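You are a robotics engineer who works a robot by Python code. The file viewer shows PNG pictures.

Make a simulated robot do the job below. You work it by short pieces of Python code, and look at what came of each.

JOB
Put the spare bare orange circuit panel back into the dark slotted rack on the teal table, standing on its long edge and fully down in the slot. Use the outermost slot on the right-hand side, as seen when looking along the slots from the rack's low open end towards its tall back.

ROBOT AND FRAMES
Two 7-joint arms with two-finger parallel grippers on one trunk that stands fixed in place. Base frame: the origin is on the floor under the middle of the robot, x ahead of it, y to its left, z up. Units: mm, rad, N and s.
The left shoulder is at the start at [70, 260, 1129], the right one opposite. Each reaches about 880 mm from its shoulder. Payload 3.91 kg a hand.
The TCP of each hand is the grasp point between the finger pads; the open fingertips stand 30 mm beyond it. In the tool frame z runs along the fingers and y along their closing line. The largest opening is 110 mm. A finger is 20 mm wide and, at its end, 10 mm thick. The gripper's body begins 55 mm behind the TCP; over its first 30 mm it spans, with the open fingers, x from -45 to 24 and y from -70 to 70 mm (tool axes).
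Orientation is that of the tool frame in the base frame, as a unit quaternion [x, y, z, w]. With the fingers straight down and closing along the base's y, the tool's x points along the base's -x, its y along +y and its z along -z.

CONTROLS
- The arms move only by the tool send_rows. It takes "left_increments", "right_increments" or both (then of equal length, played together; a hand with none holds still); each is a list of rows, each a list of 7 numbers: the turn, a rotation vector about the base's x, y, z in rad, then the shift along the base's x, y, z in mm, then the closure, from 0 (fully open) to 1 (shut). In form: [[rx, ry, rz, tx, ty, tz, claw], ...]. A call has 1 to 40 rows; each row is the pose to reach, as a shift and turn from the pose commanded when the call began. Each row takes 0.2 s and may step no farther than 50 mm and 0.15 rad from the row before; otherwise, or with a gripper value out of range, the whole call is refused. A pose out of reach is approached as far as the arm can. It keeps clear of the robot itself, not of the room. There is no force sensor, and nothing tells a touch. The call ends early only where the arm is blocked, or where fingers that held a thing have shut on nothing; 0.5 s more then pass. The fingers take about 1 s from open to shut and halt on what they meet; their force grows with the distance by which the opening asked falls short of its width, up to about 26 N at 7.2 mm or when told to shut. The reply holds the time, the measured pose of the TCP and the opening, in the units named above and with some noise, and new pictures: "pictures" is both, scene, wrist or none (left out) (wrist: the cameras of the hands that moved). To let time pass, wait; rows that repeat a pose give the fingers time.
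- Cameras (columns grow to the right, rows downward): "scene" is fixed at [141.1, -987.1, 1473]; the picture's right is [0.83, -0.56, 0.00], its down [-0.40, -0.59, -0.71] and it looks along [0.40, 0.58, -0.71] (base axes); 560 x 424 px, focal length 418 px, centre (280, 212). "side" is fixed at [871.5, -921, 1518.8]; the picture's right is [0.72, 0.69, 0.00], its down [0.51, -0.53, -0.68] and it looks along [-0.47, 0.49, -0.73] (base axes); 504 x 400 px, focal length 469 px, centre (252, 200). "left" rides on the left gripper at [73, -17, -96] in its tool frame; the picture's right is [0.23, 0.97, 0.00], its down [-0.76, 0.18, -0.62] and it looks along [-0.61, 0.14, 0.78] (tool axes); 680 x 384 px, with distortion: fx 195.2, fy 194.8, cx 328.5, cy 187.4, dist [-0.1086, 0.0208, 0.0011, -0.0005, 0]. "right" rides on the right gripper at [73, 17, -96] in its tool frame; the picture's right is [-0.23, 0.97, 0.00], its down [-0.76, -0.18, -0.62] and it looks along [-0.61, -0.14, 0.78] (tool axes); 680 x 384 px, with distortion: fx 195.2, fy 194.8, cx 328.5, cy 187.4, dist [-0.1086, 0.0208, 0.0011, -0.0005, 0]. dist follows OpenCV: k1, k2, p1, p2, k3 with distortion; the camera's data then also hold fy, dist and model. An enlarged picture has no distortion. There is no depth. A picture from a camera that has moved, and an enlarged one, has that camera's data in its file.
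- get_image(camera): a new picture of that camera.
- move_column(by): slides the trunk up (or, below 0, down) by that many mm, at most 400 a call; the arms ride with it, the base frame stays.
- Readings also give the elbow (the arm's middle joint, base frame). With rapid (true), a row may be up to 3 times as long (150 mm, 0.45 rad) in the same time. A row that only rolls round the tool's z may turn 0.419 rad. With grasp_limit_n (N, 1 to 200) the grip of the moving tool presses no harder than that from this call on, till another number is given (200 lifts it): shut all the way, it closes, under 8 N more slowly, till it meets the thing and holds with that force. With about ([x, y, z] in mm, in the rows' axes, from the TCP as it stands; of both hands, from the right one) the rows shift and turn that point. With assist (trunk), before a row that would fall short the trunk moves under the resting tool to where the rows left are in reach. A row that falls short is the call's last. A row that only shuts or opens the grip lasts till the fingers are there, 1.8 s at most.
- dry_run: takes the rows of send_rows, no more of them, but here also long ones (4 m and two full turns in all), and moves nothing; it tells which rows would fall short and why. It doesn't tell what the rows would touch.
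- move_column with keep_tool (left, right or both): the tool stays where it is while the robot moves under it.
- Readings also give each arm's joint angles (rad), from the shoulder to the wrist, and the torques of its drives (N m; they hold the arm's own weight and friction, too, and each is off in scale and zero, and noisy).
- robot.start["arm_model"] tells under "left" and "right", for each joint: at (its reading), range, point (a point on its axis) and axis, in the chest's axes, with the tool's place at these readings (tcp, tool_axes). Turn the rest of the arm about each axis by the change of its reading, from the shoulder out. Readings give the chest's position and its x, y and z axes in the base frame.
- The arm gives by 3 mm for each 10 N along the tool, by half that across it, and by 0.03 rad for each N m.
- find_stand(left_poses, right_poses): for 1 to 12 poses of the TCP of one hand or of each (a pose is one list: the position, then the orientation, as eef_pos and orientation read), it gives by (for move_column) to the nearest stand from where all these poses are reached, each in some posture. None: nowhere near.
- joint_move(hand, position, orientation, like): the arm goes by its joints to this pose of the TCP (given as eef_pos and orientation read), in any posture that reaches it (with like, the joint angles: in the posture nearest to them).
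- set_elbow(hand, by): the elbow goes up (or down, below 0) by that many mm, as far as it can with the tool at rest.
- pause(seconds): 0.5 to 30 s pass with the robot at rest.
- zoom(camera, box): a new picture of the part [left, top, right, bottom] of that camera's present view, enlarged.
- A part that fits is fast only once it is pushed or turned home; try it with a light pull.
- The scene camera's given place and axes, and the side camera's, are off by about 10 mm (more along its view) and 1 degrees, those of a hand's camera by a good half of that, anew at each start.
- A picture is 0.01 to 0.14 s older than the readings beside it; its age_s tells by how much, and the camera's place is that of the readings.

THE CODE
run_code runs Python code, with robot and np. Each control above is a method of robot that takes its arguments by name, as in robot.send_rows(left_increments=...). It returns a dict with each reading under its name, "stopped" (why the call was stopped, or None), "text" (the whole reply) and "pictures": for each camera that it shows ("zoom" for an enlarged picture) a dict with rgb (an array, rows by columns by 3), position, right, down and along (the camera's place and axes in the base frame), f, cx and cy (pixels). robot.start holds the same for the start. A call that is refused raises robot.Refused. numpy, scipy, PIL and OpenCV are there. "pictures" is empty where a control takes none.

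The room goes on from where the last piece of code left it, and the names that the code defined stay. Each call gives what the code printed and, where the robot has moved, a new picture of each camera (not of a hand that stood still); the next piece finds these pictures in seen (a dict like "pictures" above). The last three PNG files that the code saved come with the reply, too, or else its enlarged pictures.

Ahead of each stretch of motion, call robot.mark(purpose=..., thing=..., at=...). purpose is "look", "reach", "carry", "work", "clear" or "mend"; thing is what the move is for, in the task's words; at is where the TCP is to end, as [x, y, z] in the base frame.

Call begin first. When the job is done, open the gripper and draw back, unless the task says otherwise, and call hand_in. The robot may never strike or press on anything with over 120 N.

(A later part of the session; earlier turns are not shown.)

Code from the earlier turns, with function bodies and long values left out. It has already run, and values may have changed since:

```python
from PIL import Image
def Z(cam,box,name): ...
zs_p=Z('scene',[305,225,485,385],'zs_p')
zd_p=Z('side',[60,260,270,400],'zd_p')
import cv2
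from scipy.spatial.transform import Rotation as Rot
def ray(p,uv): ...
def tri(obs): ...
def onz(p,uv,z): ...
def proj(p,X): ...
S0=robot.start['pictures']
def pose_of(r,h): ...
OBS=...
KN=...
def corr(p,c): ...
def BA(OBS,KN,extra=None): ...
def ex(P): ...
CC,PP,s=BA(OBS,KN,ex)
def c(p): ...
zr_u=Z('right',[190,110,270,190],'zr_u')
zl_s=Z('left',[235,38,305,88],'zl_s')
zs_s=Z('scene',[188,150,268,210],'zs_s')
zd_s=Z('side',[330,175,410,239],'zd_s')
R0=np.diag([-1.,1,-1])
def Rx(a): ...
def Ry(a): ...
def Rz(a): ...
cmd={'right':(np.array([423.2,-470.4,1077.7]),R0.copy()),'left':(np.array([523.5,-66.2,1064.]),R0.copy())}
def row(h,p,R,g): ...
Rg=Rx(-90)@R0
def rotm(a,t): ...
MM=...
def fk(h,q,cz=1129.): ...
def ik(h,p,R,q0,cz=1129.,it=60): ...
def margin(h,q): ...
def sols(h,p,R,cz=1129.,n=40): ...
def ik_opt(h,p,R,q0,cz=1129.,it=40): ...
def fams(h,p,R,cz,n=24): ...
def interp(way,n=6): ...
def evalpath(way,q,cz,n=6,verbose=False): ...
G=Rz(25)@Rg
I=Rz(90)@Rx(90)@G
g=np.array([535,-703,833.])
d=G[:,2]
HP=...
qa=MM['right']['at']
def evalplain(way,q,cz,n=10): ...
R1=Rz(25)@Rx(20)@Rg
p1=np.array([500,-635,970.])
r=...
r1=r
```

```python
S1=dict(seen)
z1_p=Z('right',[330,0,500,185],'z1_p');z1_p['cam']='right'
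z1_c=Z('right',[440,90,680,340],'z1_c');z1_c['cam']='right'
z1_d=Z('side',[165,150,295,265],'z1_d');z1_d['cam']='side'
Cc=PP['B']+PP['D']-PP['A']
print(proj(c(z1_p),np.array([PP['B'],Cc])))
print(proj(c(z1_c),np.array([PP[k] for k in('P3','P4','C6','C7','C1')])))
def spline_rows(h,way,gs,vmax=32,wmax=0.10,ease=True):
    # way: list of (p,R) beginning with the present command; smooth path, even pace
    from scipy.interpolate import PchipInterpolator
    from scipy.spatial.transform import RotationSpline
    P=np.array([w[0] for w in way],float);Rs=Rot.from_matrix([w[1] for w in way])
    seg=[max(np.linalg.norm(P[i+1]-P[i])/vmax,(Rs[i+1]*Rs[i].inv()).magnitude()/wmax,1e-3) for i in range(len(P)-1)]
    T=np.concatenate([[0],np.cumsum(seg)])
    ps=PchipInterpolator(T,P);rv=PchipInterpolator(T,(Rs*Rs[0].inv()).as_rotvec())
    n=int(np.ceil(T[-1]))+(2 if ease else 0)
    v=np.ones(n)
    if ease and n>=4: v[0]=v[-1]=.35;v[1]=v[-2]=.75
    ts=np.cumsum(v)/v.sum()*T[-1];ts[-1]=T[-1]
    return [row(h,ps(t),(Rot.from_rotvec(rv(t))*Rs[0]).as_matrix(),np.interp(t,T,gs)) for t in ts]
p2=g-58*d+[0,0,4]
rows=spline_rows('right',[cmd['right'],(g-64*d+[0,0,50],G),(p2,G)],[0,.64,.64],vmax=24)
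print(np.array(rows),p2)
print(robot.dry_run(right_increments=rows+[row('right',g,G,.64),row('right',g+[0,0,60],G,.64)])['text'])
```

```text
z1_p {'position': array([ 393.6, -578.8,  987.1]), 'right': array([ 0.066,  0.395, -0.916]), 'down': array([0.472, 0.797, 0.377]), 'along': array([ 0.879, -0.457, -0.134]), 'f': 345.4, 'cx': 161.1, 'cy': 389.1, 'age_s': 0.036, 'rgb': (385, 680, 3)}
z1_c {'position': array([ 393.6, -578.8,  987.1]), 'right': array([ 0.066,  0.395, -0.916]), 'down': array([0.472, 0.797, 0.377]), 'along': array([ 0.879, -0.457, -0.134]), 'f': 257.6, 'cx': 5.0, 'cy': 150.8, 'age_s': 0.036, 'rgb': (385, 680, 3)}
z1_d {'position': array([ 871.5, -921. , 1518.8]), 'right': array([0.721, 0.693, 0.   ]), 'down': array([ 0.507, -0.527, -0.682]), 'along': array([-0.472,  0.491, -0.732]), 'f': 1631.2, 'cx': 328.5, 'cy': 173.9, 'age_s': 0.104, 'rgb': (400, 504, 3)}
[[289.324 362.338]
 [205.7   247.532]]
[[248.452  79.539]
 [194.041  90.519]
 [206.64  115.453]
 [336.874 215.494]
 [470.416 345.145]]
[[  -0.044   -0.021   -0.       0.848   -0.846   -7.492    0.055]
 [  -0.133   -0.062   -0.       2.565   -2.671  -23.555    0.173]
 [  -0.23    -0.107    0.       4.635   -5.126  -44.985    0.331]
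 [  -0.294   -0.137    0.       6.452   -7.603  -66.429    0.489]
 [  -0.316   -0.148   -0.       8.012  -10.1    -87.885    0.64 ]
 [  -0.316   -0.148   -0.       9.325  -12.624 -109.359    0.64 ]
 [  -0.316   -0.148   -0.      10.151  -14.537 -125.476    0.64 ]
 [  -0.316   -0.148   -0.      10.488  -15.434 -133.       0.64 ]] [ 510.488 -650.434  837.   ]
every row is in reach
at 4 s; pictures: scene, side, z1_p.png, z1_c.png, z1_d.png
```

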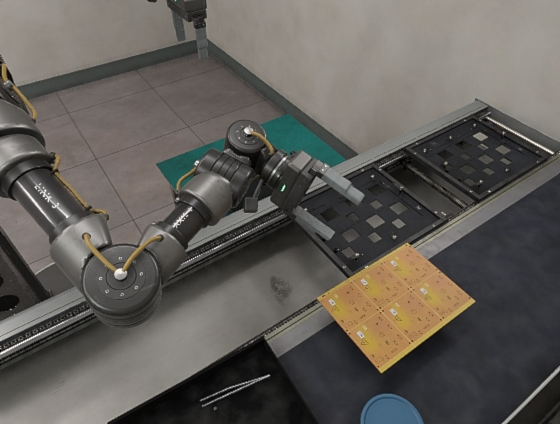

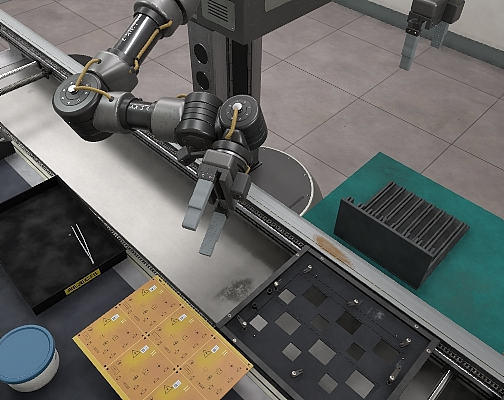

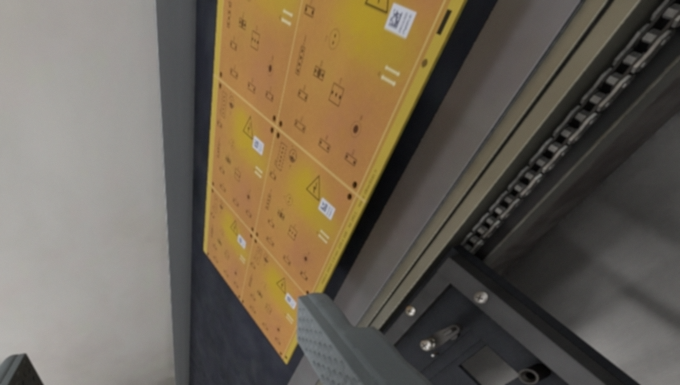

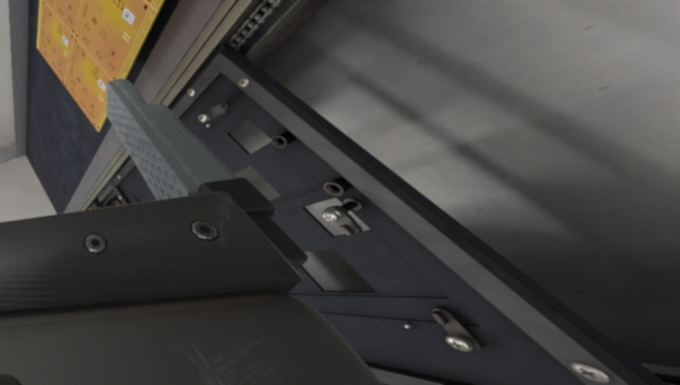

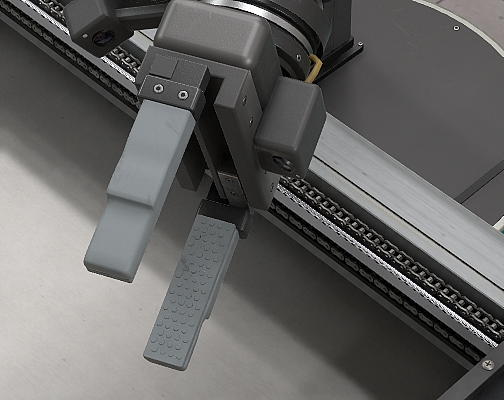

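```python
OBS['B'].append((z1_p,(286,364)))
OBS['C']=[(zs_p,(494,202)),(z1_p,(203,250))]
OBS['P3']+=[(z1_p,(481,297))];OBS['P4']+=[(z1_p,(410,311))];OBS['C6']+=[(z1_p,(427,345))]
OBS['C7']+=[(z1_c,(330,216))];OBS['C1']+=[(z1_c,(459,344))];OBS['P1']+=[(z1_c,(589,373))]
OBS['X1']=[(zs_p,(241,227)),(zd_p,(206,245)),(zr_u,(205,301)),(z1_p,(276,127))]
OBS['X2']=[(zs_p,(322,171)),(zd_p,(282,326)),(z1_p,(254,235))]
pm,Rm=pose_of(r1,'right');pm=(pm+p1)/2
for uv,X in [((142,357),(10,55,30)),((185,368),(-10,55,30)),((83,262),(10,-65,30)),((131,274),(-10,-65,30))]:
    KN.append((z1_d,uv,tuple(pm+Rm@np.array(X,float))))
def ex(P):
    zs=np.array([P['P%d'%i][2] for i in range(1,9)]);zp=np.array([P[k][2] for k in('A','B','C','D','X1','X2')])
    return list((zs-zs.mean())/0.5)+list((zp-zp.mean())/0.5)+[(P['RT1'][2]-P['RT2'][2])/0.7,(P['RO1'][2]-P['RO2'][2])/0.7]
CC,PP,s=BA(OBS,KN,ex)
for k,v in CC.items(): print(k,v)
for k,v in PP.items(): print(k,v)
print(np.linalg.norm(PP['A']-PP['B']),np.linalg.norm(PP['A']-PP['D']))
for p,uv,X in KN: print(proj(c(p),np.array(X))[0]-uv,end=' ')
for k in ('scene','side'): S1[k]['cam']=k
print('\nJ6 cap',tri([(c(S1['scene']),(246,132)),(c(S1['side']),(237,108))]))
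P,R,pts,axs=fk('right',r1['right_joint angles']);print(pts,axs)
z1_w=Z('side',[150,70,290,190],'z1_w');z1_ws=Z('scene',[170,105,370,245],'z1_ws')
```

```text
cost 32.13399686007153 270 max 2.5979093784975764
scene [  3.603  -0.611 -20.168  -0.013   0.008  -0.006]
side [-2.366 -2.46  -3.198  0.003  0.008 -0.011]
right [-0.582 -2.415  0.518 -0.007 -0.001 -0.007]
left [ 8.336  0.38  -1.4   -0.017  0.001  0.002]
P1 [ 555.509 -453.312  771.156]
P2 [ 594.465 -425.59   770.519]
P3 [ 555.495 -641.959  771.467]
P4 [ 594.942 -667.84   771.204]
P5 [ 804.976 -424.475  771.036]
P6 [ 843.996 -451.329  771.134]
P7 [ 844.377 -641.271  771.445]
P8 [ 806.379 -667.59   771.211]
C1 [ 590.735 -458.051  769.843]
C2 [ 699.691 -458.109  769.615]
C3 [ 809.131 -457.905  770.17 ]
C4 [ 825.019 -541.849  785.169]
C5 [ 705.488 -640.72   771.085]
C6 [ 590.916 -639.552  785.329]
C7 [ 575.077 -540.23   785.164]
A [ 433.352 -697.502  831.91 ]
B [ 667.61  -697.458  831.91 ]
D [ 432.222 -864.819  832.185]
RT1 [ 505.869 -234.123  730.448]
RT2 [ 744.091 -233.778  730.578]
RO1 [505.286  25.92  606.042]
RO2 [744.028  29.064 606.072]
T1 [413.065 116.449 599.416]
C [ 668.33  -865.507  832.297]
X1 [ 511.049 -781.652  832.213]
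X2 [ 589.348 -781.277  832.117]
234.25852592072334 167.32054926109927
[-0.29   1.105] [0.323 0.374] [0.723 0.915] [-3.39   0.058] [-2.017 -2.761] [0.009 0.556] [ 0.736 -1.557] [-0.077  0.861] [-0.213  0.853] [0.204 1.262] [0.694 1.534] [0.367 2.209] [ 0.508 -1.222] [-2.841 -0.414] [-0.065  1.832] [-2.139  3.024] 
J6 cap (array([ 423.775, -487.171, 1074.705]), [1.1, 1.1])
[[  69.8   -187.5   1129.1  ]
 [  69.754 -259.9   1129.185]
 [  83.571 -364.821 1088.237]
 [ 146.643 -605.861  993.125]
 [ 359.152 -512.105 1022.679]
 [ 424.59  -472.38  1035.139]
 [ 446.27  -519.329 1016.411]] [[ 0.    -1.     0.   ]
 [-0.948 -0.    -0.319]
 [ 0.122 -0.925 -0.361]
 [ 0.03  -0.36   0.932]
 [ 0.535 -0.782 -0.319]
 [ 0.037 -0.355  0.934]
 [ 0.394 -0.854 -0.341]]
z1_w {'position': array([ 871.5, -921. , 1518.8]), 'right': array([0.721, 0.693, 0.   ]), 'down': array([ 0.507, -0.527, -0.682]), 'along': array([-0.472,  0.491, -0.732]), 'f': 1563.2, 'cx': 358.7, 'cy': 433.3, 'age_s': 0.104, 'rgb': (400, 504, 3)}
z1_ws {'position': array([ 141.1, -987.1, 1473. ]), 'right': array([ 0.826, -0.563,  0.   ]), 'down': array([-0.4  , -0.586, -0.705]), 'along': array([ 0.397,  0.583, -0.709]), 'f': 1169.3, 'cx': 308.0, 'cy': 315.6, 'age_s': 0.105, 'rgb': (424, 560, 3)}
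at 4 s; pictures: z1_w.png, z1_ws.png
```

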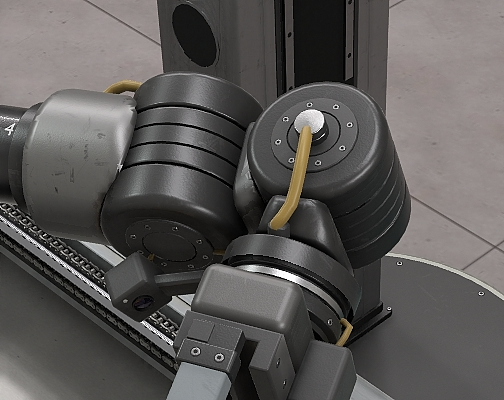

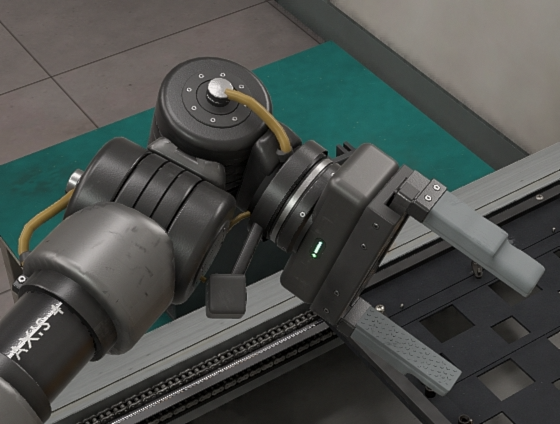

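```python
g=np.array([536,-704,832.]);p2=g-58*d
rows=spline_rows('right',[cmd['right'],(g-64*d+[0,0,50],G),(p2,G)],[0,.66,.66],vmax=22)
r=robot.send_rows(right_increments=rows);print(r['text']);r2=r
cmd['right']=(p2,G)
z2_p=Z('right',[220,0,440,200],'z2_p');z2_p['cam']='right'
z2_d=Z('side',[125,225,255,330],'z2_d');z2_d['cam']='side'
z2_s=Z('scene',[270,215,400,315],'z2_s');z2_s['cam']='scene'
```

```text
clock: 5.7
left_eef_pos: [523.8, -66.4, 1063.4]
left_orientation: [0.0, 1.0, 0.0, 0.0]
left_gripper_width: 110.1
left_joint angles: [2.358, -0.291, -2.262, 1.3, -0.799, 0.955, -3.004]
left_joint torques: [20.1, 7.86, 1.81, -6.12, 0.02, -0.22, -0.23]
left_elbow: [334.4, 128.5, 1368.0]
right_eef_pos: [512.3, -651.9, 830.9]
right_orientation: [-0.154, 0.69, -0.69, 0.153]
right_gripper_width: 37.2
right_joint angles: [1.096, 1.07, -1.686, 1.559, -1.004, -1.787, 1.545]
right_joint torques: [16.51, 8.7, 6.8, -0.08, -0.2, -0.92, -0.19]
right_elbow: [253.7, -575.0, 1031.1]
right joints allow a turn about the tool's z of: [2.443, -1.222]
trunk travel left (down, up): [-639.0, 301.0]
chest position: [0.2, -0.3, 1129.3]
chest axes: [[1.0, 0.0, -0.0003], [0.0, 1.0, 0.0003], [0.0003, -0.0003, 1.0]]
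z2_p {'position': array([ 404.9, -596.3,  814.4]), 'right': array([ 0.204,  0.095, -0.974]), 'down': array([0.427, 0.887, 0.176]), 'along': array([ 0.881, -0.452,  0.14 ]), 'f': 329.3, 'cx': 336.5, 'cy': 362.8, 'age_s': 0.038, 'rgb': (385, 680, 3)}
z2_d {'position': array([ 871.5, -921. , 1518.8]), 'right': array([0.721, 0.693, 0.   ]), 'down': array([ 0.507, -0.527, -0.682]), 'along': array([-0.472,  0.491, -0.732]), 'f': 1786.5, 'cx': 488.2, 'cy': -95.2, 'age_s': 0.072, 'rgb': (400, 504, 3)}
z2_s {'position': array([ 141.1, -987.1, 1473. ]), 'right': array([ 0.826, -0.563,  0.   ]), 'down': array([-0.4  , -0.586, -0.705]), 'along': array([ 0.397,  0.583, -0.709]), 'f': 1770.6, 'cx': 46.8, 'cy': -12.7, 'age_s': 0.074, 'rgb': (424, 560, 3)}
at 6 s; pictures: scene, right, side, z2_p.png, z2_d.png, z2_s.png
```

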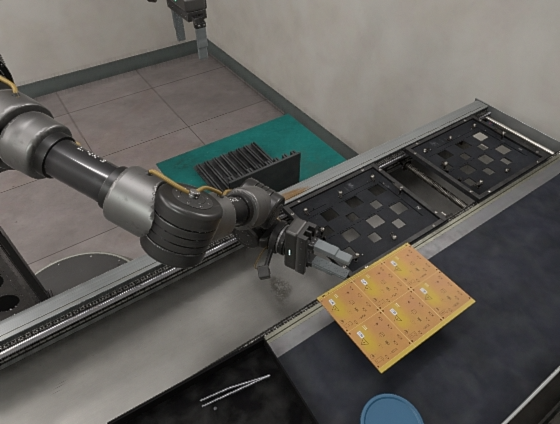

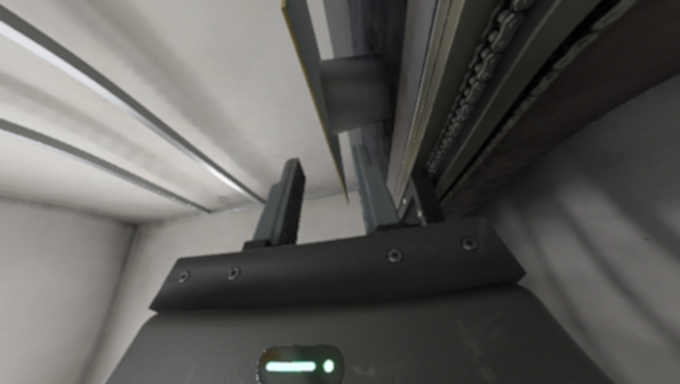

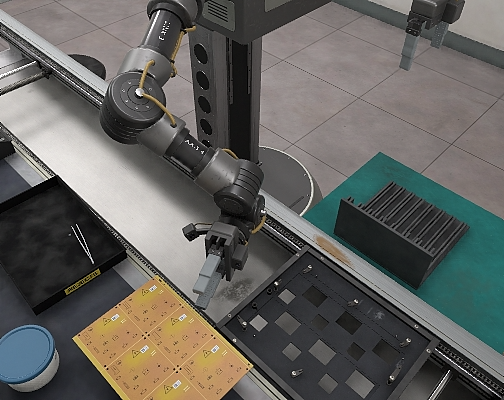

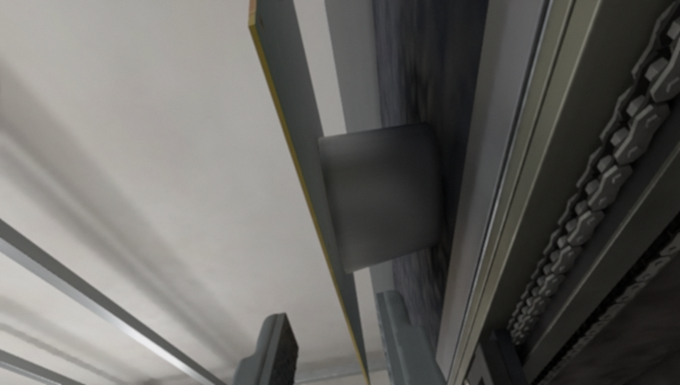

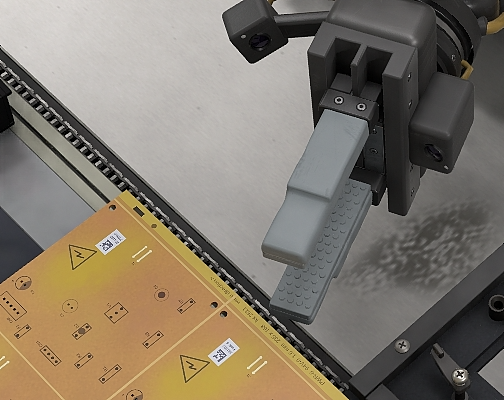

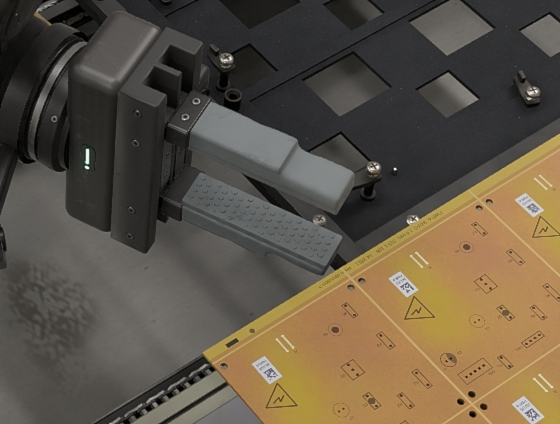

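```python
q2=c(z2_p);print(q2['position'])
for uv in [(430,123),(439,150),(442,190),(441,220),(436,245)]: print(uv,onz(q2,uv,770),onz(q2,uv,768))
ds=[ray(q2,uv)[1] for uv in [(319,138),(346,273)]]
angs=[np.arctan2(x[1],x[0]) for x in ds];print(np.degrees(angs))
mid=np.mean(angs);half=abs(angs[0]-angs[1])/2
for dist in (225,235,245): print(dist,q2['position'][:2]+dist*np.array([np.cos(mid),np.sin(mid)]),dist*np.sin(half))
def ony(p,uv,y):
    o,dd=ray(p,uv);return o+dd*(y-o[1])/dd[1]
def onx(p,uv,x):
    o,dd=ray(p,uv);return o+dd*(x-o[0])/dd[0]
z2_e=Z('right',[275,0,345,70],'z2_e');z2_e['cam']='right'
z2_f=Z('right',[275,125,385,215],'z2_f');z2_f['cam']='right'
for uv in [(249,26),(256,25),(305,200),(309,200),(364,372)]: print(uv,ony(q2,uv,-697.5))
pm,Rm=pose_of(r2,'right');w=r2['right_gripper_width']/2
F=np.array([pm+Rm@np.array([x,y,30]) for y in(-w,w) for x in (10,-10)])
for p in (z2_f,z2_d,z2_s): print(proj(c(p),F))
```

```text
[ 404.208 -598.732  814.615]
(430, 123) [ 514.354 -784.318  770.   ] [ 519.292 -792.637  768.   ]
(439, 150) [ 515.736 -762.997  770.   ] [ 520.736 -770.361  768.   ]
(442, 190) [ 529.897 -751.518  770.   ] [ 535.532 -758.367  768.   ]
(441, 220) [ 546.513 -748.13   770.   ] [ 552.892 -754.828  768.   ]
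(436, 245) [ 571.086 -753.616  770.   ] [ 578.567 -760.56   768.   ]
[-61.045 -41.504]
225 [ 544.966 -774.266] 38.18221621051776
235 [ 551.222 -782.067] 39.87920359765188
245 [ 557.478 -789.869] 41.576190984786
z2_e {'position': array([ 404.9, -596.3,  814.4]), 'right': array([ 0.204,  0.095, -0.974]), 'down': array([0.427, 0.887, 0.176]), 'along': array([ 0.881, -0.452,  0.14 ]), 'f': 859.9, 'cx': 430.8, 'cy': 926.0, 'age_s': 0.038, 'rgb': (385, 680, 3)}
z2_f {'position': array([ 404.9, -596.3,  814.4]), 'right': array([ 0.204,  0.095, -0.974]), 'down': array([0.427, 0.887, 0.176]), 'along': array([ 0.881, -0.452,  0.14 ]), 'f': 817.8, 'cx': 333.2, 'cy': 267.9, 'age_s': 0.038, 'rgb': (385, 680, 3)}
(249, 26) [ 432.775 -697.5    831.045]
(256, 25) [ 432.974 -697.5    829.516]
(305, 200) [ 476.695 -697.5    831.48 ]
(309, 200) [ 477.053 -697.5    830.19 ]
(364, 372) [ 622.506 -697.5    830.374]
[[223.613 138.613]
 [255.957 229.718]
 [437.281  95.698]
 [453.169 193.626]]
[[265.784 259.675]
 [308.313 273.023]
 [272.132 304.17 ]
 [313.25  317.301]]
[[333.157 217.636]
 [351.249 187.071]
 [322.944 266.233]
 [340.603 235.944]]
at 6 s; pictures: z2_e.png, z2_f.png
```

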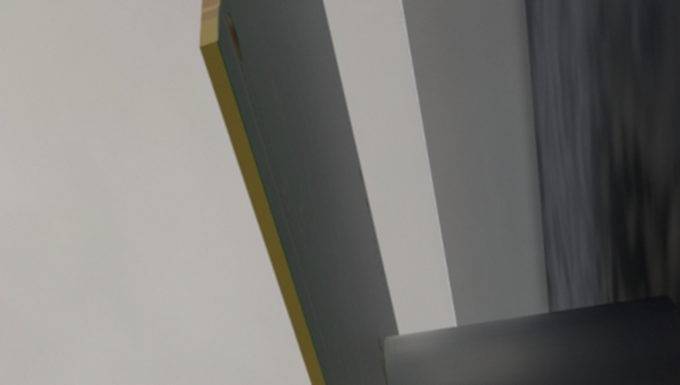

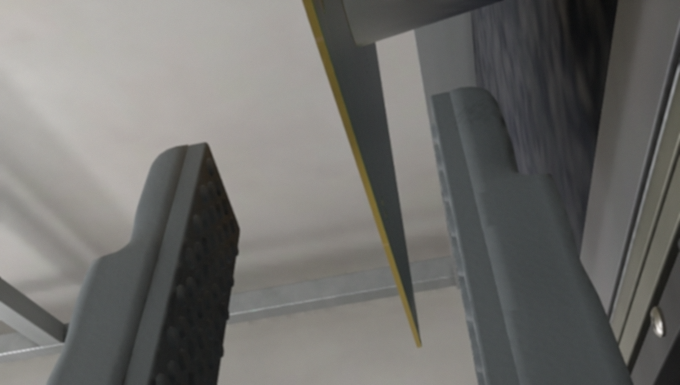

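```python
def toolcam(p,h='right'):
    # tool pose that belongs to a hand picture's own camera data
    Rc=np.stack([p['right'],p['down'],p['along']],1)
    Rt=Rc@RTC[h].T
    U,_,Vt=np.linalg.svd(Rt);Rt=U@Vt
    return p['position']-Rt@PTC[h],Rt
RTC={};PTC={}
for h in ('right','left'):
    pm,Rm=pose_of(robot.start,h);p=S0[h]
    RTC[h]=Rm.T@np.stack([p['right'],p['down'],p['along']],1);PTC[h]=Rm.T@(p['position']-pm)
    print(h,RTC[h].T,PTC[h])
print(toolcam(z2_f),pose_of(r2,'right'))
pm,Rm=toolcam(z2_f);w=37.3/2+0.9
KN2=list(KN)
for uv,X in [((207,142),(10,-w,30)),((240,230),(-10,-w,30)),((432,95),(10,w,30))]:
    KN2+=[(z2_f,uv,tuple(pm+Rm@np.array(X,float)))]*2
for uv,X in [((270,305),(10,w,30)),((311,318),(-10,w,30))]: KN2.append((z2_d,uv,tuple(pm+Rm@np.array(X,float))))
for uv,X in [((325,267),(10,w,30)),((342,236),(-10,w,30))]: KN2.append((z2_s,uv,tuple(pm+Rm@np.array(X,float))))
OBS['A']+=[(z2_e,(199.5,48)),(z2_d,(127,190)),(z2_s,(203,353))]
OBS['B']+=[(z2_f,(416.5,348))]
OBS['P3']+=[(z2_d,(402,346)),(z2_s,(319,220))];OBS['C6']+=[(z2_d,(460,377)),(z2_s,(373,169))];OBS['C7']+=[(z2_s,(226,60))];OBS['C5']+=[(z2_s,(532,92))]
OBS['X1']+=[(z2_s,(472,404))]
CC,PP,s=BA(OBS,KN2,ex)
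for k,v in CC.items(): print(k,v)
for k in ('A','B','C','D','X1','RT1','RT2','RO1','RO2','P3'): print(k,PP[k])
print(np.linalg.norm(PP['A']-PP['B']),np.linalg.norm(PP['A']-PP['D']))
for p,uv,X in KN2: print(proj(c(p),np.array(X))[0]-uv,end=' ')
print()
for uv in [(199.5,48),(217,42),(310,384),(326,384)]: print(uv,ony(c(z2_e),uv,PP['A'][1]))
for uv in [(302,0),(313,0),(416.5,348),(422,347)]: print(uv,ony(c(z2_f),uv,PP['A'][1]))
```

```text
right [[-0.227  0.974 -0.003]
 [-0.761 -0.179 -0.623]
 [-0.608 -0.139  0.782]] [ 72.735  17.563 -95.735]
left [[ 0.227  0.974  0.001]
 [-0.762  0.178 -0.623]
 [-0.606  0.141  0.783]] [ 70.7 -18.2 -96.3]
(array([ 511.277, -652.279,  832.132]), array([[-0.906, -0.   ,  0.422],
       [-0.422, -0.004, -0.906],
       [ 0.002, -1.   ,  0.003]])) (array([ 512.3, -651.9,  830.9]), array([[-0.906, -0.001,  0.424],
       [-0.424, -0.   , -0.906],
       [ 0.001, -1.   , -0.   ]]))
cost 39.62851788814737 312 max 2.5241420893234148
scene [  3.205   0.059 -20.862  -0.013   0.008  -0.004]
side [-2.783 -2.695 -3.53   0.003  0.008 -0.011]
right [-0.24  -3.014  0.046 -0.007 -0.001 -0.005]
left [ 8.723  0.771 -1.365 -0.017  0.002  0.004]
A [ 432.047 -697.256  830.603]
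B [ 667.371 -696.945  830.907]
C [ 667.792 -865.692  831.336]
D [ 431.344 -864.806  831.247]
X1 [ 510.345 -781.441  831.413]
RT1 [ 505.618 -233.285  730.155]
RT2 [ 744.087 -233.26   730.218]
RO1 [505.247  27.153 605.945]
RO2 [744.103  29.797 605.91 ]
P3 [ 555.075 -641.595  770.734]
235.32448216411507 167.55331360195737
[0.63  1.252] [1.166 0.484] [1.817 0.522] [-2.383 -0.367] [-1.835 -2.308] [0.191 1.005] [ 1.098 -1.067] [0.29  1.347] [-0.606  1.273] [-0.205  1.68 ] [0.45  1.979] [0.11  2.651] [ 0.92  -0.961] [-2.436 -0.166] [0.514 2.224] [-1.57   3.403] [ 0.023 -1.759] [ 0.023 -1.759] [0.853 1.094] [0.853 1.094] [-0.744 -0.668] [-0.744 -0.668] [ 0.209 -1.917] [ 0.281 -1.74 ] [-1.649 -0.684] [-0.967  0.028] 
(199.5, 48) [ 432.041 -697.256  830.598]
(217, 42) [ 432.034 -697.256  829.052]
(310, 384) [ 460.446 -697.256  830.733]
(326, 384) [ 460.903 -697.256  829.009]
(302, 0) [ 501.52  -697.256  830.574]
(313, 0) [ 502.042 -697.256  828.858]
(416.5, 348) [ 669.894 -697.256  830.96 ]
(422, 347) [ 669.763 -697.256  829.034]
at 6 s; pictures: none, as the robot has not moved
```

```python
KN=KN2
g=np.array([536,-704,830.3])
robot.mark(purpose='reach',thing='spare bare orange circuit panel',at=g.tolist())
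rows=[row('right',p2+(g-p2)*t,G,cl) for t,cl in [(.15,.68),(.42,.72),(.7,.76),(.9,.8),(1,.84)]]+[row('right',g,G,1)]
r=robot.send_rows(right_increments=rows);print(r['text']);r3=r
cmd['right']=(g,G)
z3_p=Z('right',[220,0,440,260],'z3_p');z3_p['cam']='right'
z3_d=Z('side',[60,260,270,400],'z3_d');z3_d['cam']='side'
z3_s=Z('scene',[305,225,485,385],'z3_s');z3_s['cam']='scene'
```

```text
clock: 8.6
left_eef_pos: [523.8, -66.4, 1063.4]
left_orientation: [0.0, 1.0, 0.0, 0.0]
left_gripper_width: 110.1
left_joint angles: [2.358, -0.291, -2.262, 1.3, -0.799, 0.955, -3.004]
left_joint torques: [20.64, 7.94, 1.66, -5.99, -0.02, -0.25, -0.2]
left_elbow: [335.2, 128.9, 1368.1]
right_eef_pos: [536.2, -704.8, 829.3]
right_orientation: [0.154, -0.69, 0.691, -0.154]
right_gripper_width: 1.1
right_joint angles: [1.403, 0.949, -2.234, 1.34, -0.972, -1.504, 1.772]
right_joint torques: [19.51, 3.64, 4.99, -3.07, -0.47, -1.16, -0.14]
right_elbow: [303.4, -552.8, 1070.7]
right joints allow a turn about the tool's z of: [6.109, -5.236]
trunk travel left (down, up): [-639.0, 301.0]
chest position: [0.2, -0.4, 1129.2]
chest axes: [[1.0, 0.0, -0.0002], [0.0, 1.0, 0.0003], [0.0002, -0.0003, 1.0]]
z3_p {'position': array([ 429.6, -648.1,  813.1]), 'right': array([ 0.205,  0.093, -0.974]), 'down': array([0.423, 0.889, 0.174]), 'along': array([ 0.882, -0.448,  0.143]), 'f': 257.6, 'cx': 337.3, 'cy': 283.9, 'age_s': 0.036, 'rgb': (385, 680, 3)}
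z3_d {'position': array([ 871.5, -921. , 1518.8]), 'right': array([0.721, 0.693, 0.   ]), 'down': array([ 0.507, -0.527, -0.682]), 'along': array([-0.472,  0.491, -0.732]), 'f': 1125.5, 'cx': 460.8, 'cy': -80.0, 'age_s': 0.103, 'rgb': (400, 504, 3)}
z3_s {'position': array([ 141.1, -987.1, 1473. ]), 'right': array([ 0.826, -0.563,  0.   ]), 'down': array([-0.4  , -0.586, -0.705]), 'along': array([ 0.397,  0.583, -0.709]), 'f': 1106.6, 'cx': -24.8, 'cy': -34.4, 'age_s': 0.105, 'rgb': (424, 560, 3)}
at 9 s; pictures: scene, right, side, z3_p.png, z3_d.png, z3_s.png
```

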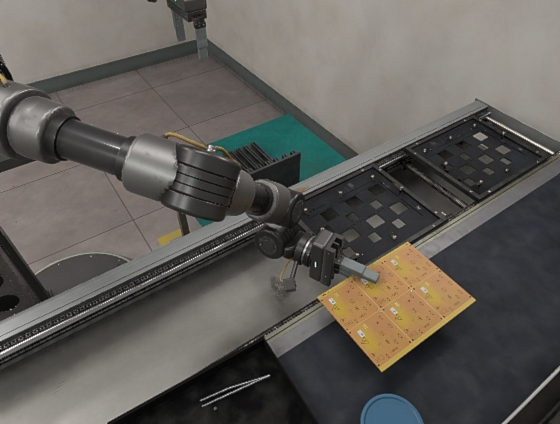

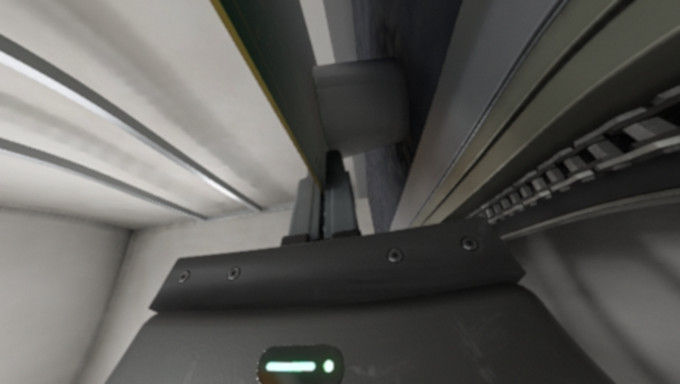

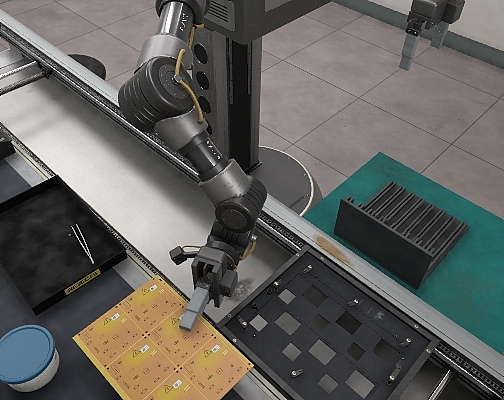

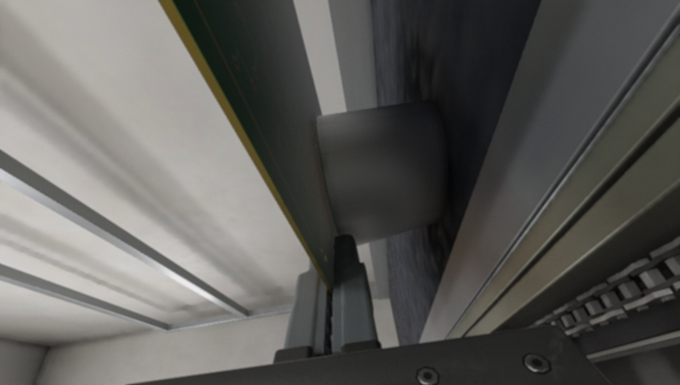

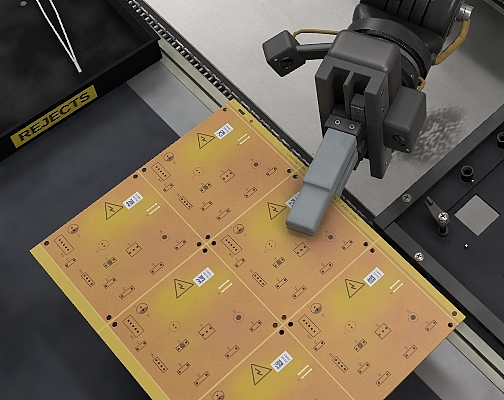

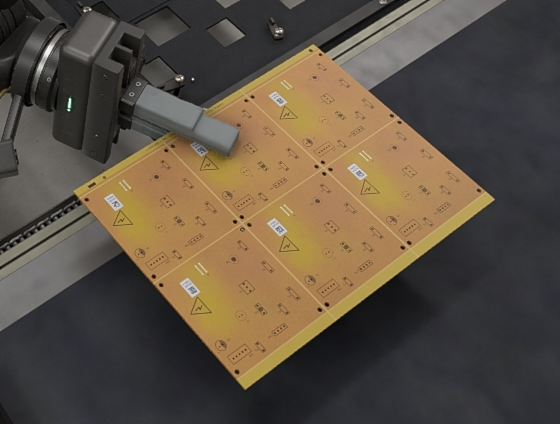

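```python
PT=(np.array([PP[k] for k in 'ABCD'])-g)@G;PT[:,1]=0;print(PT)
pa=np.array([520,-119,910.])
way=[cmd['right'],(g+[0,0,45],G),((545,-690,960),Rz(5)@Rx(15)@G),((565,-610,1020),Rz(25)@Rx(45)@G),((560,-420,1020),Rz(65)@Rx(78)@G),((528,-200,965),Rz(88)@Rx(90)@G),(pa,I)]
rowsR=spline_rows('right',way,[1]*len(way),vmax=32,wmax=0.095)
print(len(rowsR))
q=np.array(r3['right_joint angles'])
for rw in rowsR:
    R=Rot.from_rotvec(rw[:3]).as_matrix()@G;p=g+rw[3:6];W=PT@R.T+p
    q,e=ik_opt('right',p,R,q,1129,it=2)
    print(p.round(),W[W[:,2].argmin()].round(),q,round(e,3),round(margin('right',q),2))
print(robot.dry_run(right_increments=rowsR+[row('right',pa-[0,0,145],I,1)])['text'])
pts_=np.array([[520,-220,730],[520,-205,620],[520,19,620],[520,12,750]],float)
for p,R in [((560,150,1030),Rz(28)@R0),((570,130,1000),Rx(-30)@Rz(25)@R0),((560,130,1000),Rx(-35)@Ry(12)@Rz(25)@R0),((550,130,960),Rx(-35)@Ry(15)@Rz(30)@R0),((545,130,980),Rx(-25)@Ry(20)@Rz(30)@R0)]:
    cam=dict(S0['left']);cam['position']=np.array(p)+R@PTC['left'];cam['right'],cam['down'],cam['along']=(R@RTC['left']).T
    print(p,cam['position'],proj(cam,pts_).round().tolist(),robot.dry_run(left_increments=[row('left',p,R,0)])['text'])
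```

```text
[[  91.363    0.     -50.045]
 [-122.045    0.      49.126]
 [ -51.11     0.     202.241]
 [ 162.81     0.     101.51 ]]
33
[ 536. -704.  842.] [ 432. -697.  842.] [ 1.42   0.989 -2.202  1.385 -0.919 -1.525  1.678] 0.0 0.36
[ 536. -704.  865.] [ 432. -697.  865.] [ 1.471  1.045 -2.178  1.457 -0.879 -1.548  1.574] 0.0 0.39
[ 537. -703.  897.] [ 670. -864.  893.] [ 1.555  1.113 -2.158  1.549 -0.848 -1.543  1.46 ] 0.0 0.41
[ 540. -698.  929.] [ 678. -854.  909.] [ 1.654  1.198 -2.103  1.653 -0.833 -1.462  1.337] 0.0 0.46
[ 544. -692.  955.] [ 687. -839.  917.] [ 1.638  1.275 -1.903  1.719 -0.891 -1.36   1.25 ] 0.0 0.57
[ 547. -685.  970.] [ 696. -822.  919.] [ 1.571  1.309 -1.704  1.747 -0.985 -1.274  1.235] 0.0 0.48
[ 551. -676.  983.] [ 705. -802.  920.] [ 1.522  1.323 -1.541  1.764 -1.088 -1.177  1.246] 0.0 0.38
[ 555. -665.  995.] [ 713. -778.  919.] [ 1.63   1.325 -1.585  1.776 -1.157 -1.053  1.285] 0.0 0.31
[ 559. -653. 1005.] [ 721. -750.  918.] [ 1.738  1.326 -1.643  1.785 -1.19  -0.927  1.297] 0.0 0.28
[ 562. -639. 1013.] [ 727. -721.  915.] [ 1.841  1.325 -1.707  1.789 -1.202 -0.806  1.297] 0.0 0.26
[ 564. -625. 1018.] [ 731. -690.  911.] [ 1.935  1.323 -1.776  1.793 -1.199 -0.691  1.29 ] 0.0 0.27
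[ 565. -610. 1020.] [ 733. -659.  906.] [ 2.02   1.321 -1.851  1.8   -1.184 -0.587  1.282] 0.0 0.28
[ 565. -595. 1020.] [ 732. -627.  899.] [ 2.1    1.316 -1.93   1.805 -1.164 -0.486  1.271] 0.0 0.3
[ 565. -579. 1020.] [ 729. -592.  892.] [ 2.143  1.309 -1.963  1.802 -1.156 -0.38   1.25 ] 0.0 0.31
[ 564. -561. 1020.] [ 723. -555.  885.] [ 2.148  1.3   -1.951  1.791 -1.162 -0.274  1.222] 0.0 0.3
[ 564. -543. 1020.] [ 715. -518.  879.] [ 2.184  1.28  -1.987  1.776 -1.153 -0.161  1.197] 0.0 0.31
[ 564. -523. 1020.] [ 705. -479.  874.] [ 2.181  1.257 -1.979  1.757 -1.158 -0.055  1.167] 0.0 0.31
[ 563. -503. 1020.] [ 694. -442.  869.] [ 2.206  1.225 -2.019  1.741 -1.144  0.052  1.146] 0.0 0.32
[ 562. -481. 1020.] [ 681. -405.  866.] [ 2.196  1.193 -2.013  1.725 -1.146  0.143  1.123] 0.0 0.32
[ 561. -459. 1020.] [ 667. -369.  864.] [ 2.213  1.151 -2.054  1.718 -1.124  0.229  1.112] 0.0 0.34
[ 561. -436. 1020.] [ 654. -336.  863.] [ 2.199  1.113 -2.047  1.716 -1.12   0.292  1.103] 0.0 0.35
[ 560. -412. 1020.] [ 642. -304.  861.] [ 2.185  1.073 -2.038  1.724 -1.115  0.336  1.104] 0.0 0.35
[ 557. -385. 1017.] [ 627. -271.  857.] [ 2.193  1.024 -2.073  1.743 -1.078  0.382  1.12 ] 0.0 0.39
[ 553. -355. 1012.] [ 609. -236.  851.] [ 2.168  0.976 -2.061  1.763 -1.063  0.415  1.134] 0.0 0.4
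[ 548. -323. 1005.] [ 590. -200.  843.] [ 2.137  0.924 -2.046  1.785 -1.042  0.44   1.155] 0.0 0.42
[ 542. -291.  997.] [ 572. -164.  834.] [ 2.103  0.87  -2.03   1.805 -1.016  0.455  1.181] 0.0 0.45
[ 537. -259.  987.] [ 555. -130.  824.] [ 2.066  0.815 -2.013  1.823 -0.987  0.459  1.212] 0.0 0.48
[ 532. -228.  976.] [541. -97. 814.] [ 2.028  0.76  -1.995  1.838 -0.957  0.449  1.249] 0.0 0.51
[ 528. -199.  965.] [532. -67. 803.] [ 1.991  0.708 -1.978  1.851 -0.927  0.423  1.291] 0.0 0.54
[ 525. -172.  951.] [527. -40. 789.] [ 1.951  0.657 -1.966  1.861 -0.897  0.381  1.33 ] 0.0 0.57
[ 522. -146.  932.] [523. -14. 771.] [ 1.883  0.609 -1.92   1.859 -0.903  0.323  1.35 ] 0.0 0.56
[ 521. -128.  917.] [521.   4. 756.] [ 1.849  0.567 -1.919  1.856 -0.882  0.281  1.37 ] 0.0 0.58
[ 520. -119.  910.] [520.  13. 748.] [ 1.833  0.546 -1.92   1.853 -0.874  0.261  1.379] 0.0 0.59
every row is in reach
(560, 150, 1030) [ 506.12   100.739 1126.3  ] [[17.0, -311.0], [181.0, -96.0], [294.0, 19.0], [278.0, 7.0]] every row is in reach
(570, 130, 1000) [ 513.616  137.989 1106.585] [[279.0, 4.0], [310.0, 30.0], [375.0, 89.0], [358.0, 74.0]] every row is in reach
(560, 130, 1000) [ 524.87   152.765 1113.362] [[271.0, 58.0], [299.0, 79.0], [360.0, 127.0], [343.0, 113.0]] every row is in reach
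(550, 130, 960) [ 524.572  149.224 1076.565] [[253.0, 55.0], [283.0, 81.0], [344.0, 135.0], [327.0, 118.0]] every row is in reach
(545, 130, 980) [ 528.952  129.456 1099.773] [[218.0, 49.0], [249.0, 76.0], [316.0, 130.0], [301.0, 116.0]] every row is in reach
at 9 s; pictures: scene, side
```

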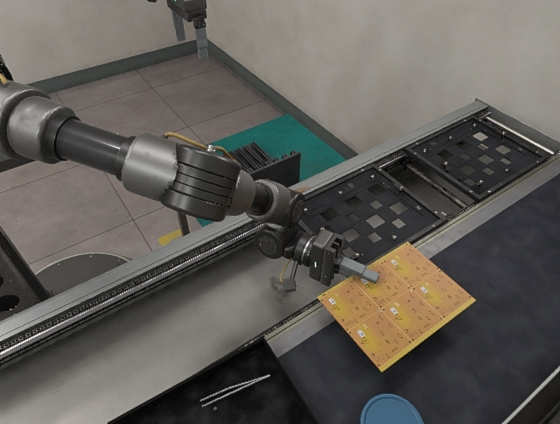

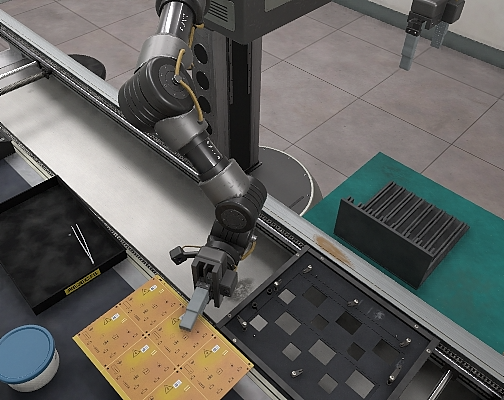

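```python
pa=np.array([520,-119,914.])
way=[cmd['right'],(g+[0,0,45],G),((545,-690,950),Rz(5)@Rx(15)@G),((565,-610,1005),Rz(25)@Rx(45)@G),((560,-420,1005),Rz(65)@Rx(78)@G),((528,-200,960),Rz(88)@Rx(90)@G),(pa,I)]
rowsR=spline_rows('right',way,[1]*len(way),vmax=27,wmax=0.085)
pL=np.array([550,145,965.]);RL=Rx(-35)@Ry(15)@Rz(30)@R0
rowsL=spline_rows('left',[cmd['left'],(pL,RL)],[0,0],vmax=18,wmax=0.06)
print(len(rowsR),len(rowsL))
rowsL+=[rowsL[-1]]*(len(rowsR)-len(rowsL))
t=robot.dry_run(right_increments=rowsR,left_increments=rowsL)['text'];print(t)
if t.startswith('every'):
    robot.mark(purpose='carry',thing='spare bare orange circuit panel',at=[520,-119,768])
    r=robot.send_rows(right_increments=rowsR,left_increments=rowsL);print(r['text']);r4=r
    cmd['right']=(pa,I);cmd['left']=(pL,RL)
```

```text
37 16
every row is in reach
clock: 16.6
left_eef_pos: [549.2, 144.8, 965.7]
left_orientation: [-0.207, 0.923, -0.257, -0.197]
left_gripper_width: 110.1
left_joint angles: [1.993, 0.501, -2.204, 1.557, -0.602, 0.873, -2.918]
left_joint torques: [23.49, -1.45, 6.23, -2.77, 0.92, 0.12, -0.23]
left_elbow: [391.4, 419.4, 1253.8]
right_eef_pos: [519.8, -118.1, 913.6]
right_orientation: [-0.69, 0.691, 0.152, 0.152]
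right_gripper_width: 1.1
right_joint angles: [1.784, 0.559, -1.813, 1.85, -0.97, 0.244, 1.368]
right_joint torques: [23.21, 0.77, 8.62, -1.61, 0.92, 0.16, -0.14]
right_elbow: [400.8, -432.9, 1193.1]
left joints allow a turn about the tool's z of: [0.175, -6.283]
right joints allow a turn about the tool's z of: [1.745, -4.538]
trunk travel left (down, up): [-639.0, 301.0]
chest position: [0.2, 0.0, 1129.2]
chest axes: [[1.0, 0.0, -0.0003], [0.0, 1.0, 0.0001], [0.0003, -0.0001, 1.0]]
at 17 s; pictures: scene, right, left, side
```

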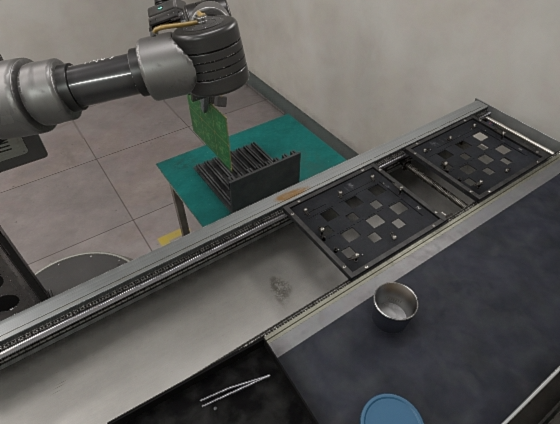

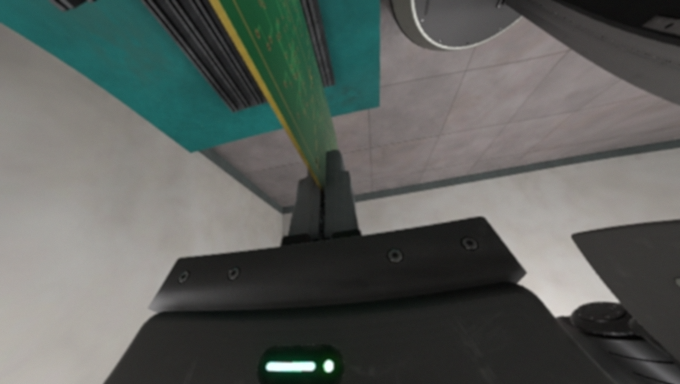

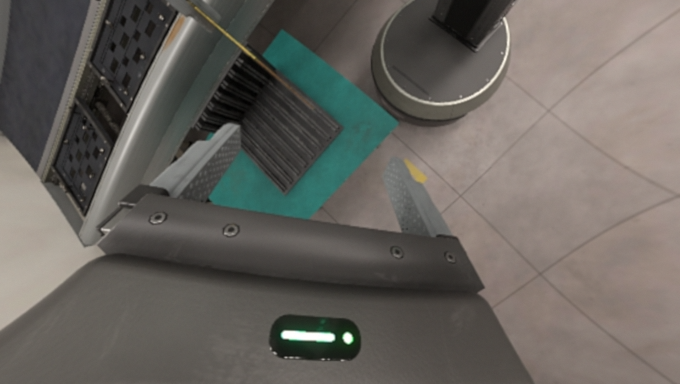

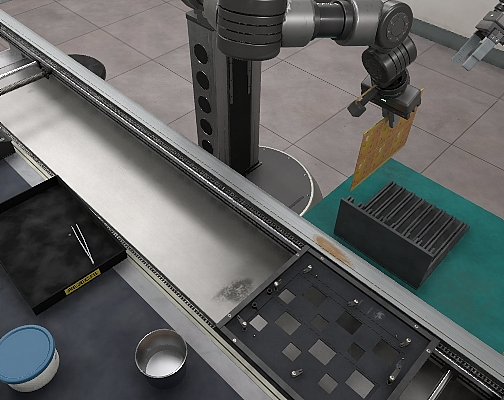

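```python
S4=dict(seen)
for k in S4: S4[k]['cam']=k
def ZZ(cam,box,name):
    r=robot.zoom(camera=cam,box=box);p=r['pictures']['zoom'];p['cam']=cam
    Image.fromarray(p['rgb']).save(name+'.png');return p
z4_l=ZZ('left',[215,25,355,145],'z4_l')
z4_d=ZZ('side',[305,100,450,215],'z4_d')
z4_s=ZZ('scene',[150,88,286,191],'z4_s')
```

```text
at 17 s; pictures: z4_l.png, z4_d.png, z4_s.png
```

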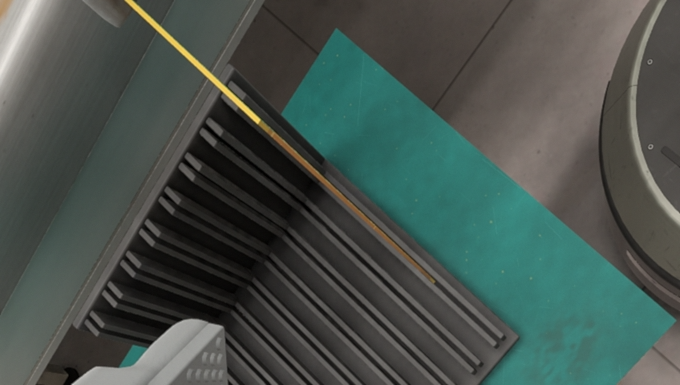

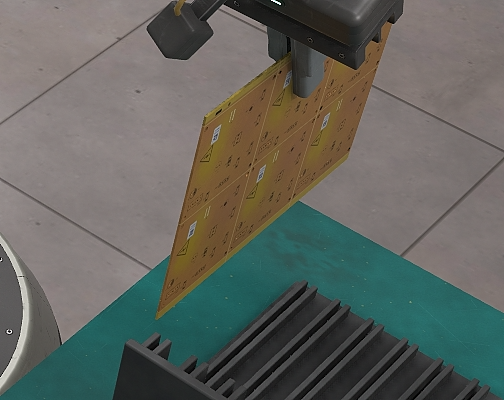

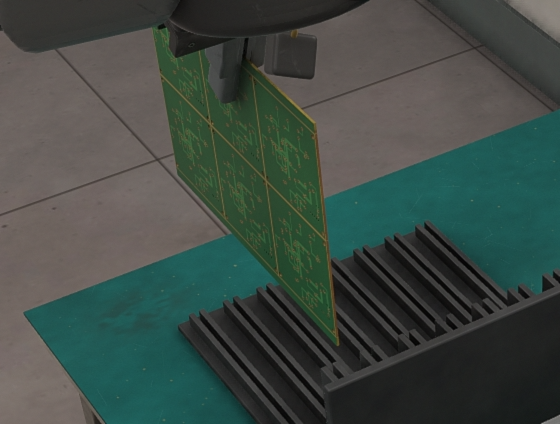

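```python
z4_l2=ZZ('left',[215,25,295,85],'z4_l2')
z4_d2=ZZ('side',[320,160,400,224],'z4_d2')
z4_s2=ZZ('scene',[185,135,265,195],'z4_s2')
```

```text
at 17 s; pictures: z4_l2.png, z4_d2.png, z4_s2.png
```

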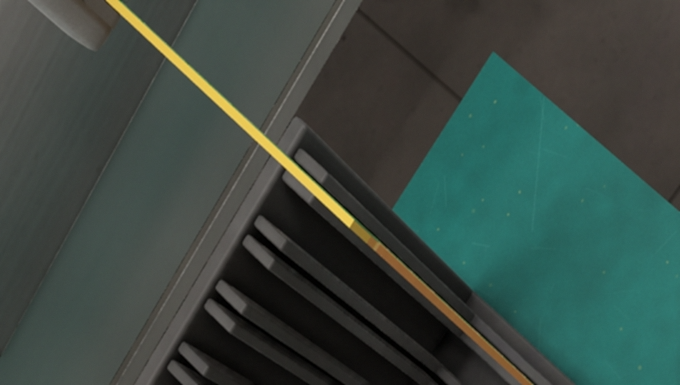

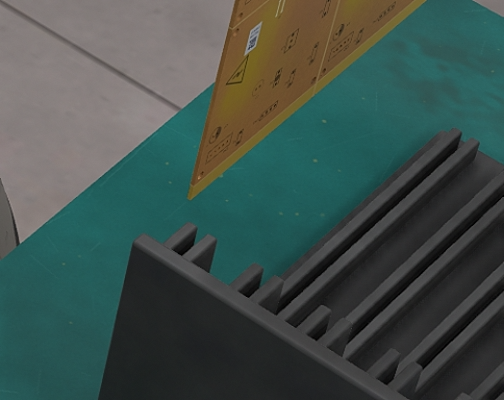

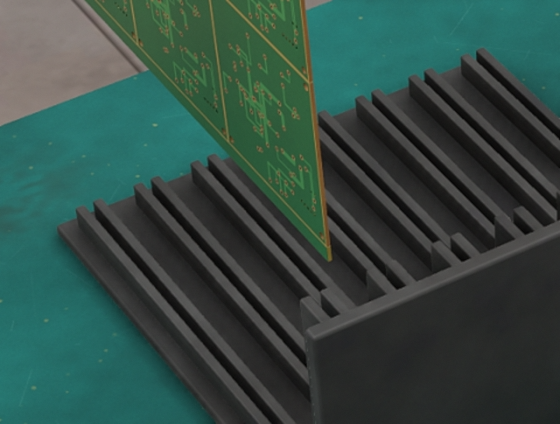

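```python
Dn=tri([(c(z4_d2),(189,199)),(c(z4_s2),(329.5,261))])
Cn=tri([(c(z4_d),(346,160)),(c(z4_s),(178,173))])
An=tri([(c(z4_d),(204,117)),(c(z4_s),(315,124))])
print('D',Dn,'\nC',Cn,'\nA',An)
print('expected',PT@I.T+pa)
print('vrib1',tri([(c(zl_s),(238,169)),(c(zs_s),(283,193)),(c(zd_s),(130,130))]),tri([(c(zs_s),(283,193)),(c(zd_s),(130,130))]))
print('vrib2',tri([(c(zl_s),(239,206)),(c(zs_s),(305,184)),(c(zd_s),(150,142))]),tri([(c(zs_s),(305,184)),(c(zd_s),(150,142))]))
print('hrib1 end',tri([(c(zs_s),(60,102)),(c(zd_s),(395,36))]))
print('hrib2 end',tri([(c(zs_s),(78,96)),(c(zd_s),(413,46))]))
print([onz(c(zl_s),uv,728.5) for uv in [(177,146),(177,163),(179,182),(179,199),(145,106),(167,110)]])
z4_l3=ZZ('left',[290,85,350,140],'z4_l3')
# panel plane as seen from the left camera, drawn into the enlarged open end
d1=ray(z4_l2,(111,0))[1];d2=ray(z4_l2,(526.5,384))[1]
n=np.cross(d1,d2);n/=np.linalg.norm(n);print('plane normal',n)
im=z4_l3['rgb'].copy()
pl=proj(z4_l3,z4_l3['position']+np.array([d2*100,(d2+(d2-d1)*1.2)*100]))
cv2.line(im,tuple((pl[0]*16).astype(int)),tuple((pl[1]*16).astype(int)),(255,0,0),1,cv2.LINE_AA,4)
Image.fromarray(im).save('z4_l3m.png')
```

```text
D (array([ 519.514, -224.659,  756.993]), [0.3, 0.3]) 
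C (array([520.508,  10.04 , 754.363]), [0.9, 0.9]) 
A (array([ 518.996, -223.869,  925.281]), [0.2, 0.2])
expected [[ 520.    -222.953  920.744]
 [ 520.      12.371  921.055]
 [ 520.      12.792  752.308]
 [ 520.    -223.656  753.194]]
vrib1 (array([ 515.   , -208.524,  728.674]), [0.1, 0.2, 0.3]) (array([ 515.057, -208.218,  728.404]), [0.2, 0.2])
vrib2 (array([ 524.351, -208.632,  728.868]), [0.3, 0.5, 0.4]) (array([ 524.516, -208.998,  729.244]), [0.4, 0.4])
hrib1 end (array([515.729,  20.101, 618.748]), [0.4, 0.4])
hrib2 end (array([524.838,  20.17 , 618.463]), [0.7, 0.7])
[array([ 513.28 , -225.585,  728.5  ]), array([ 517.43 , -225.814,  728.5  ]), array([ 522.009, -225.508,  728.5  ]), array([ 526.288, -225.741,  728.5  ]), array([ 505.778, -233.848,  728.5  ]), array([ 505.32 , -227.861,  728.5  ])]
plane normal [ 1.     0.    -0.003]
at 17 s; pictures: z4_l3.png, z4_l3m.png
```

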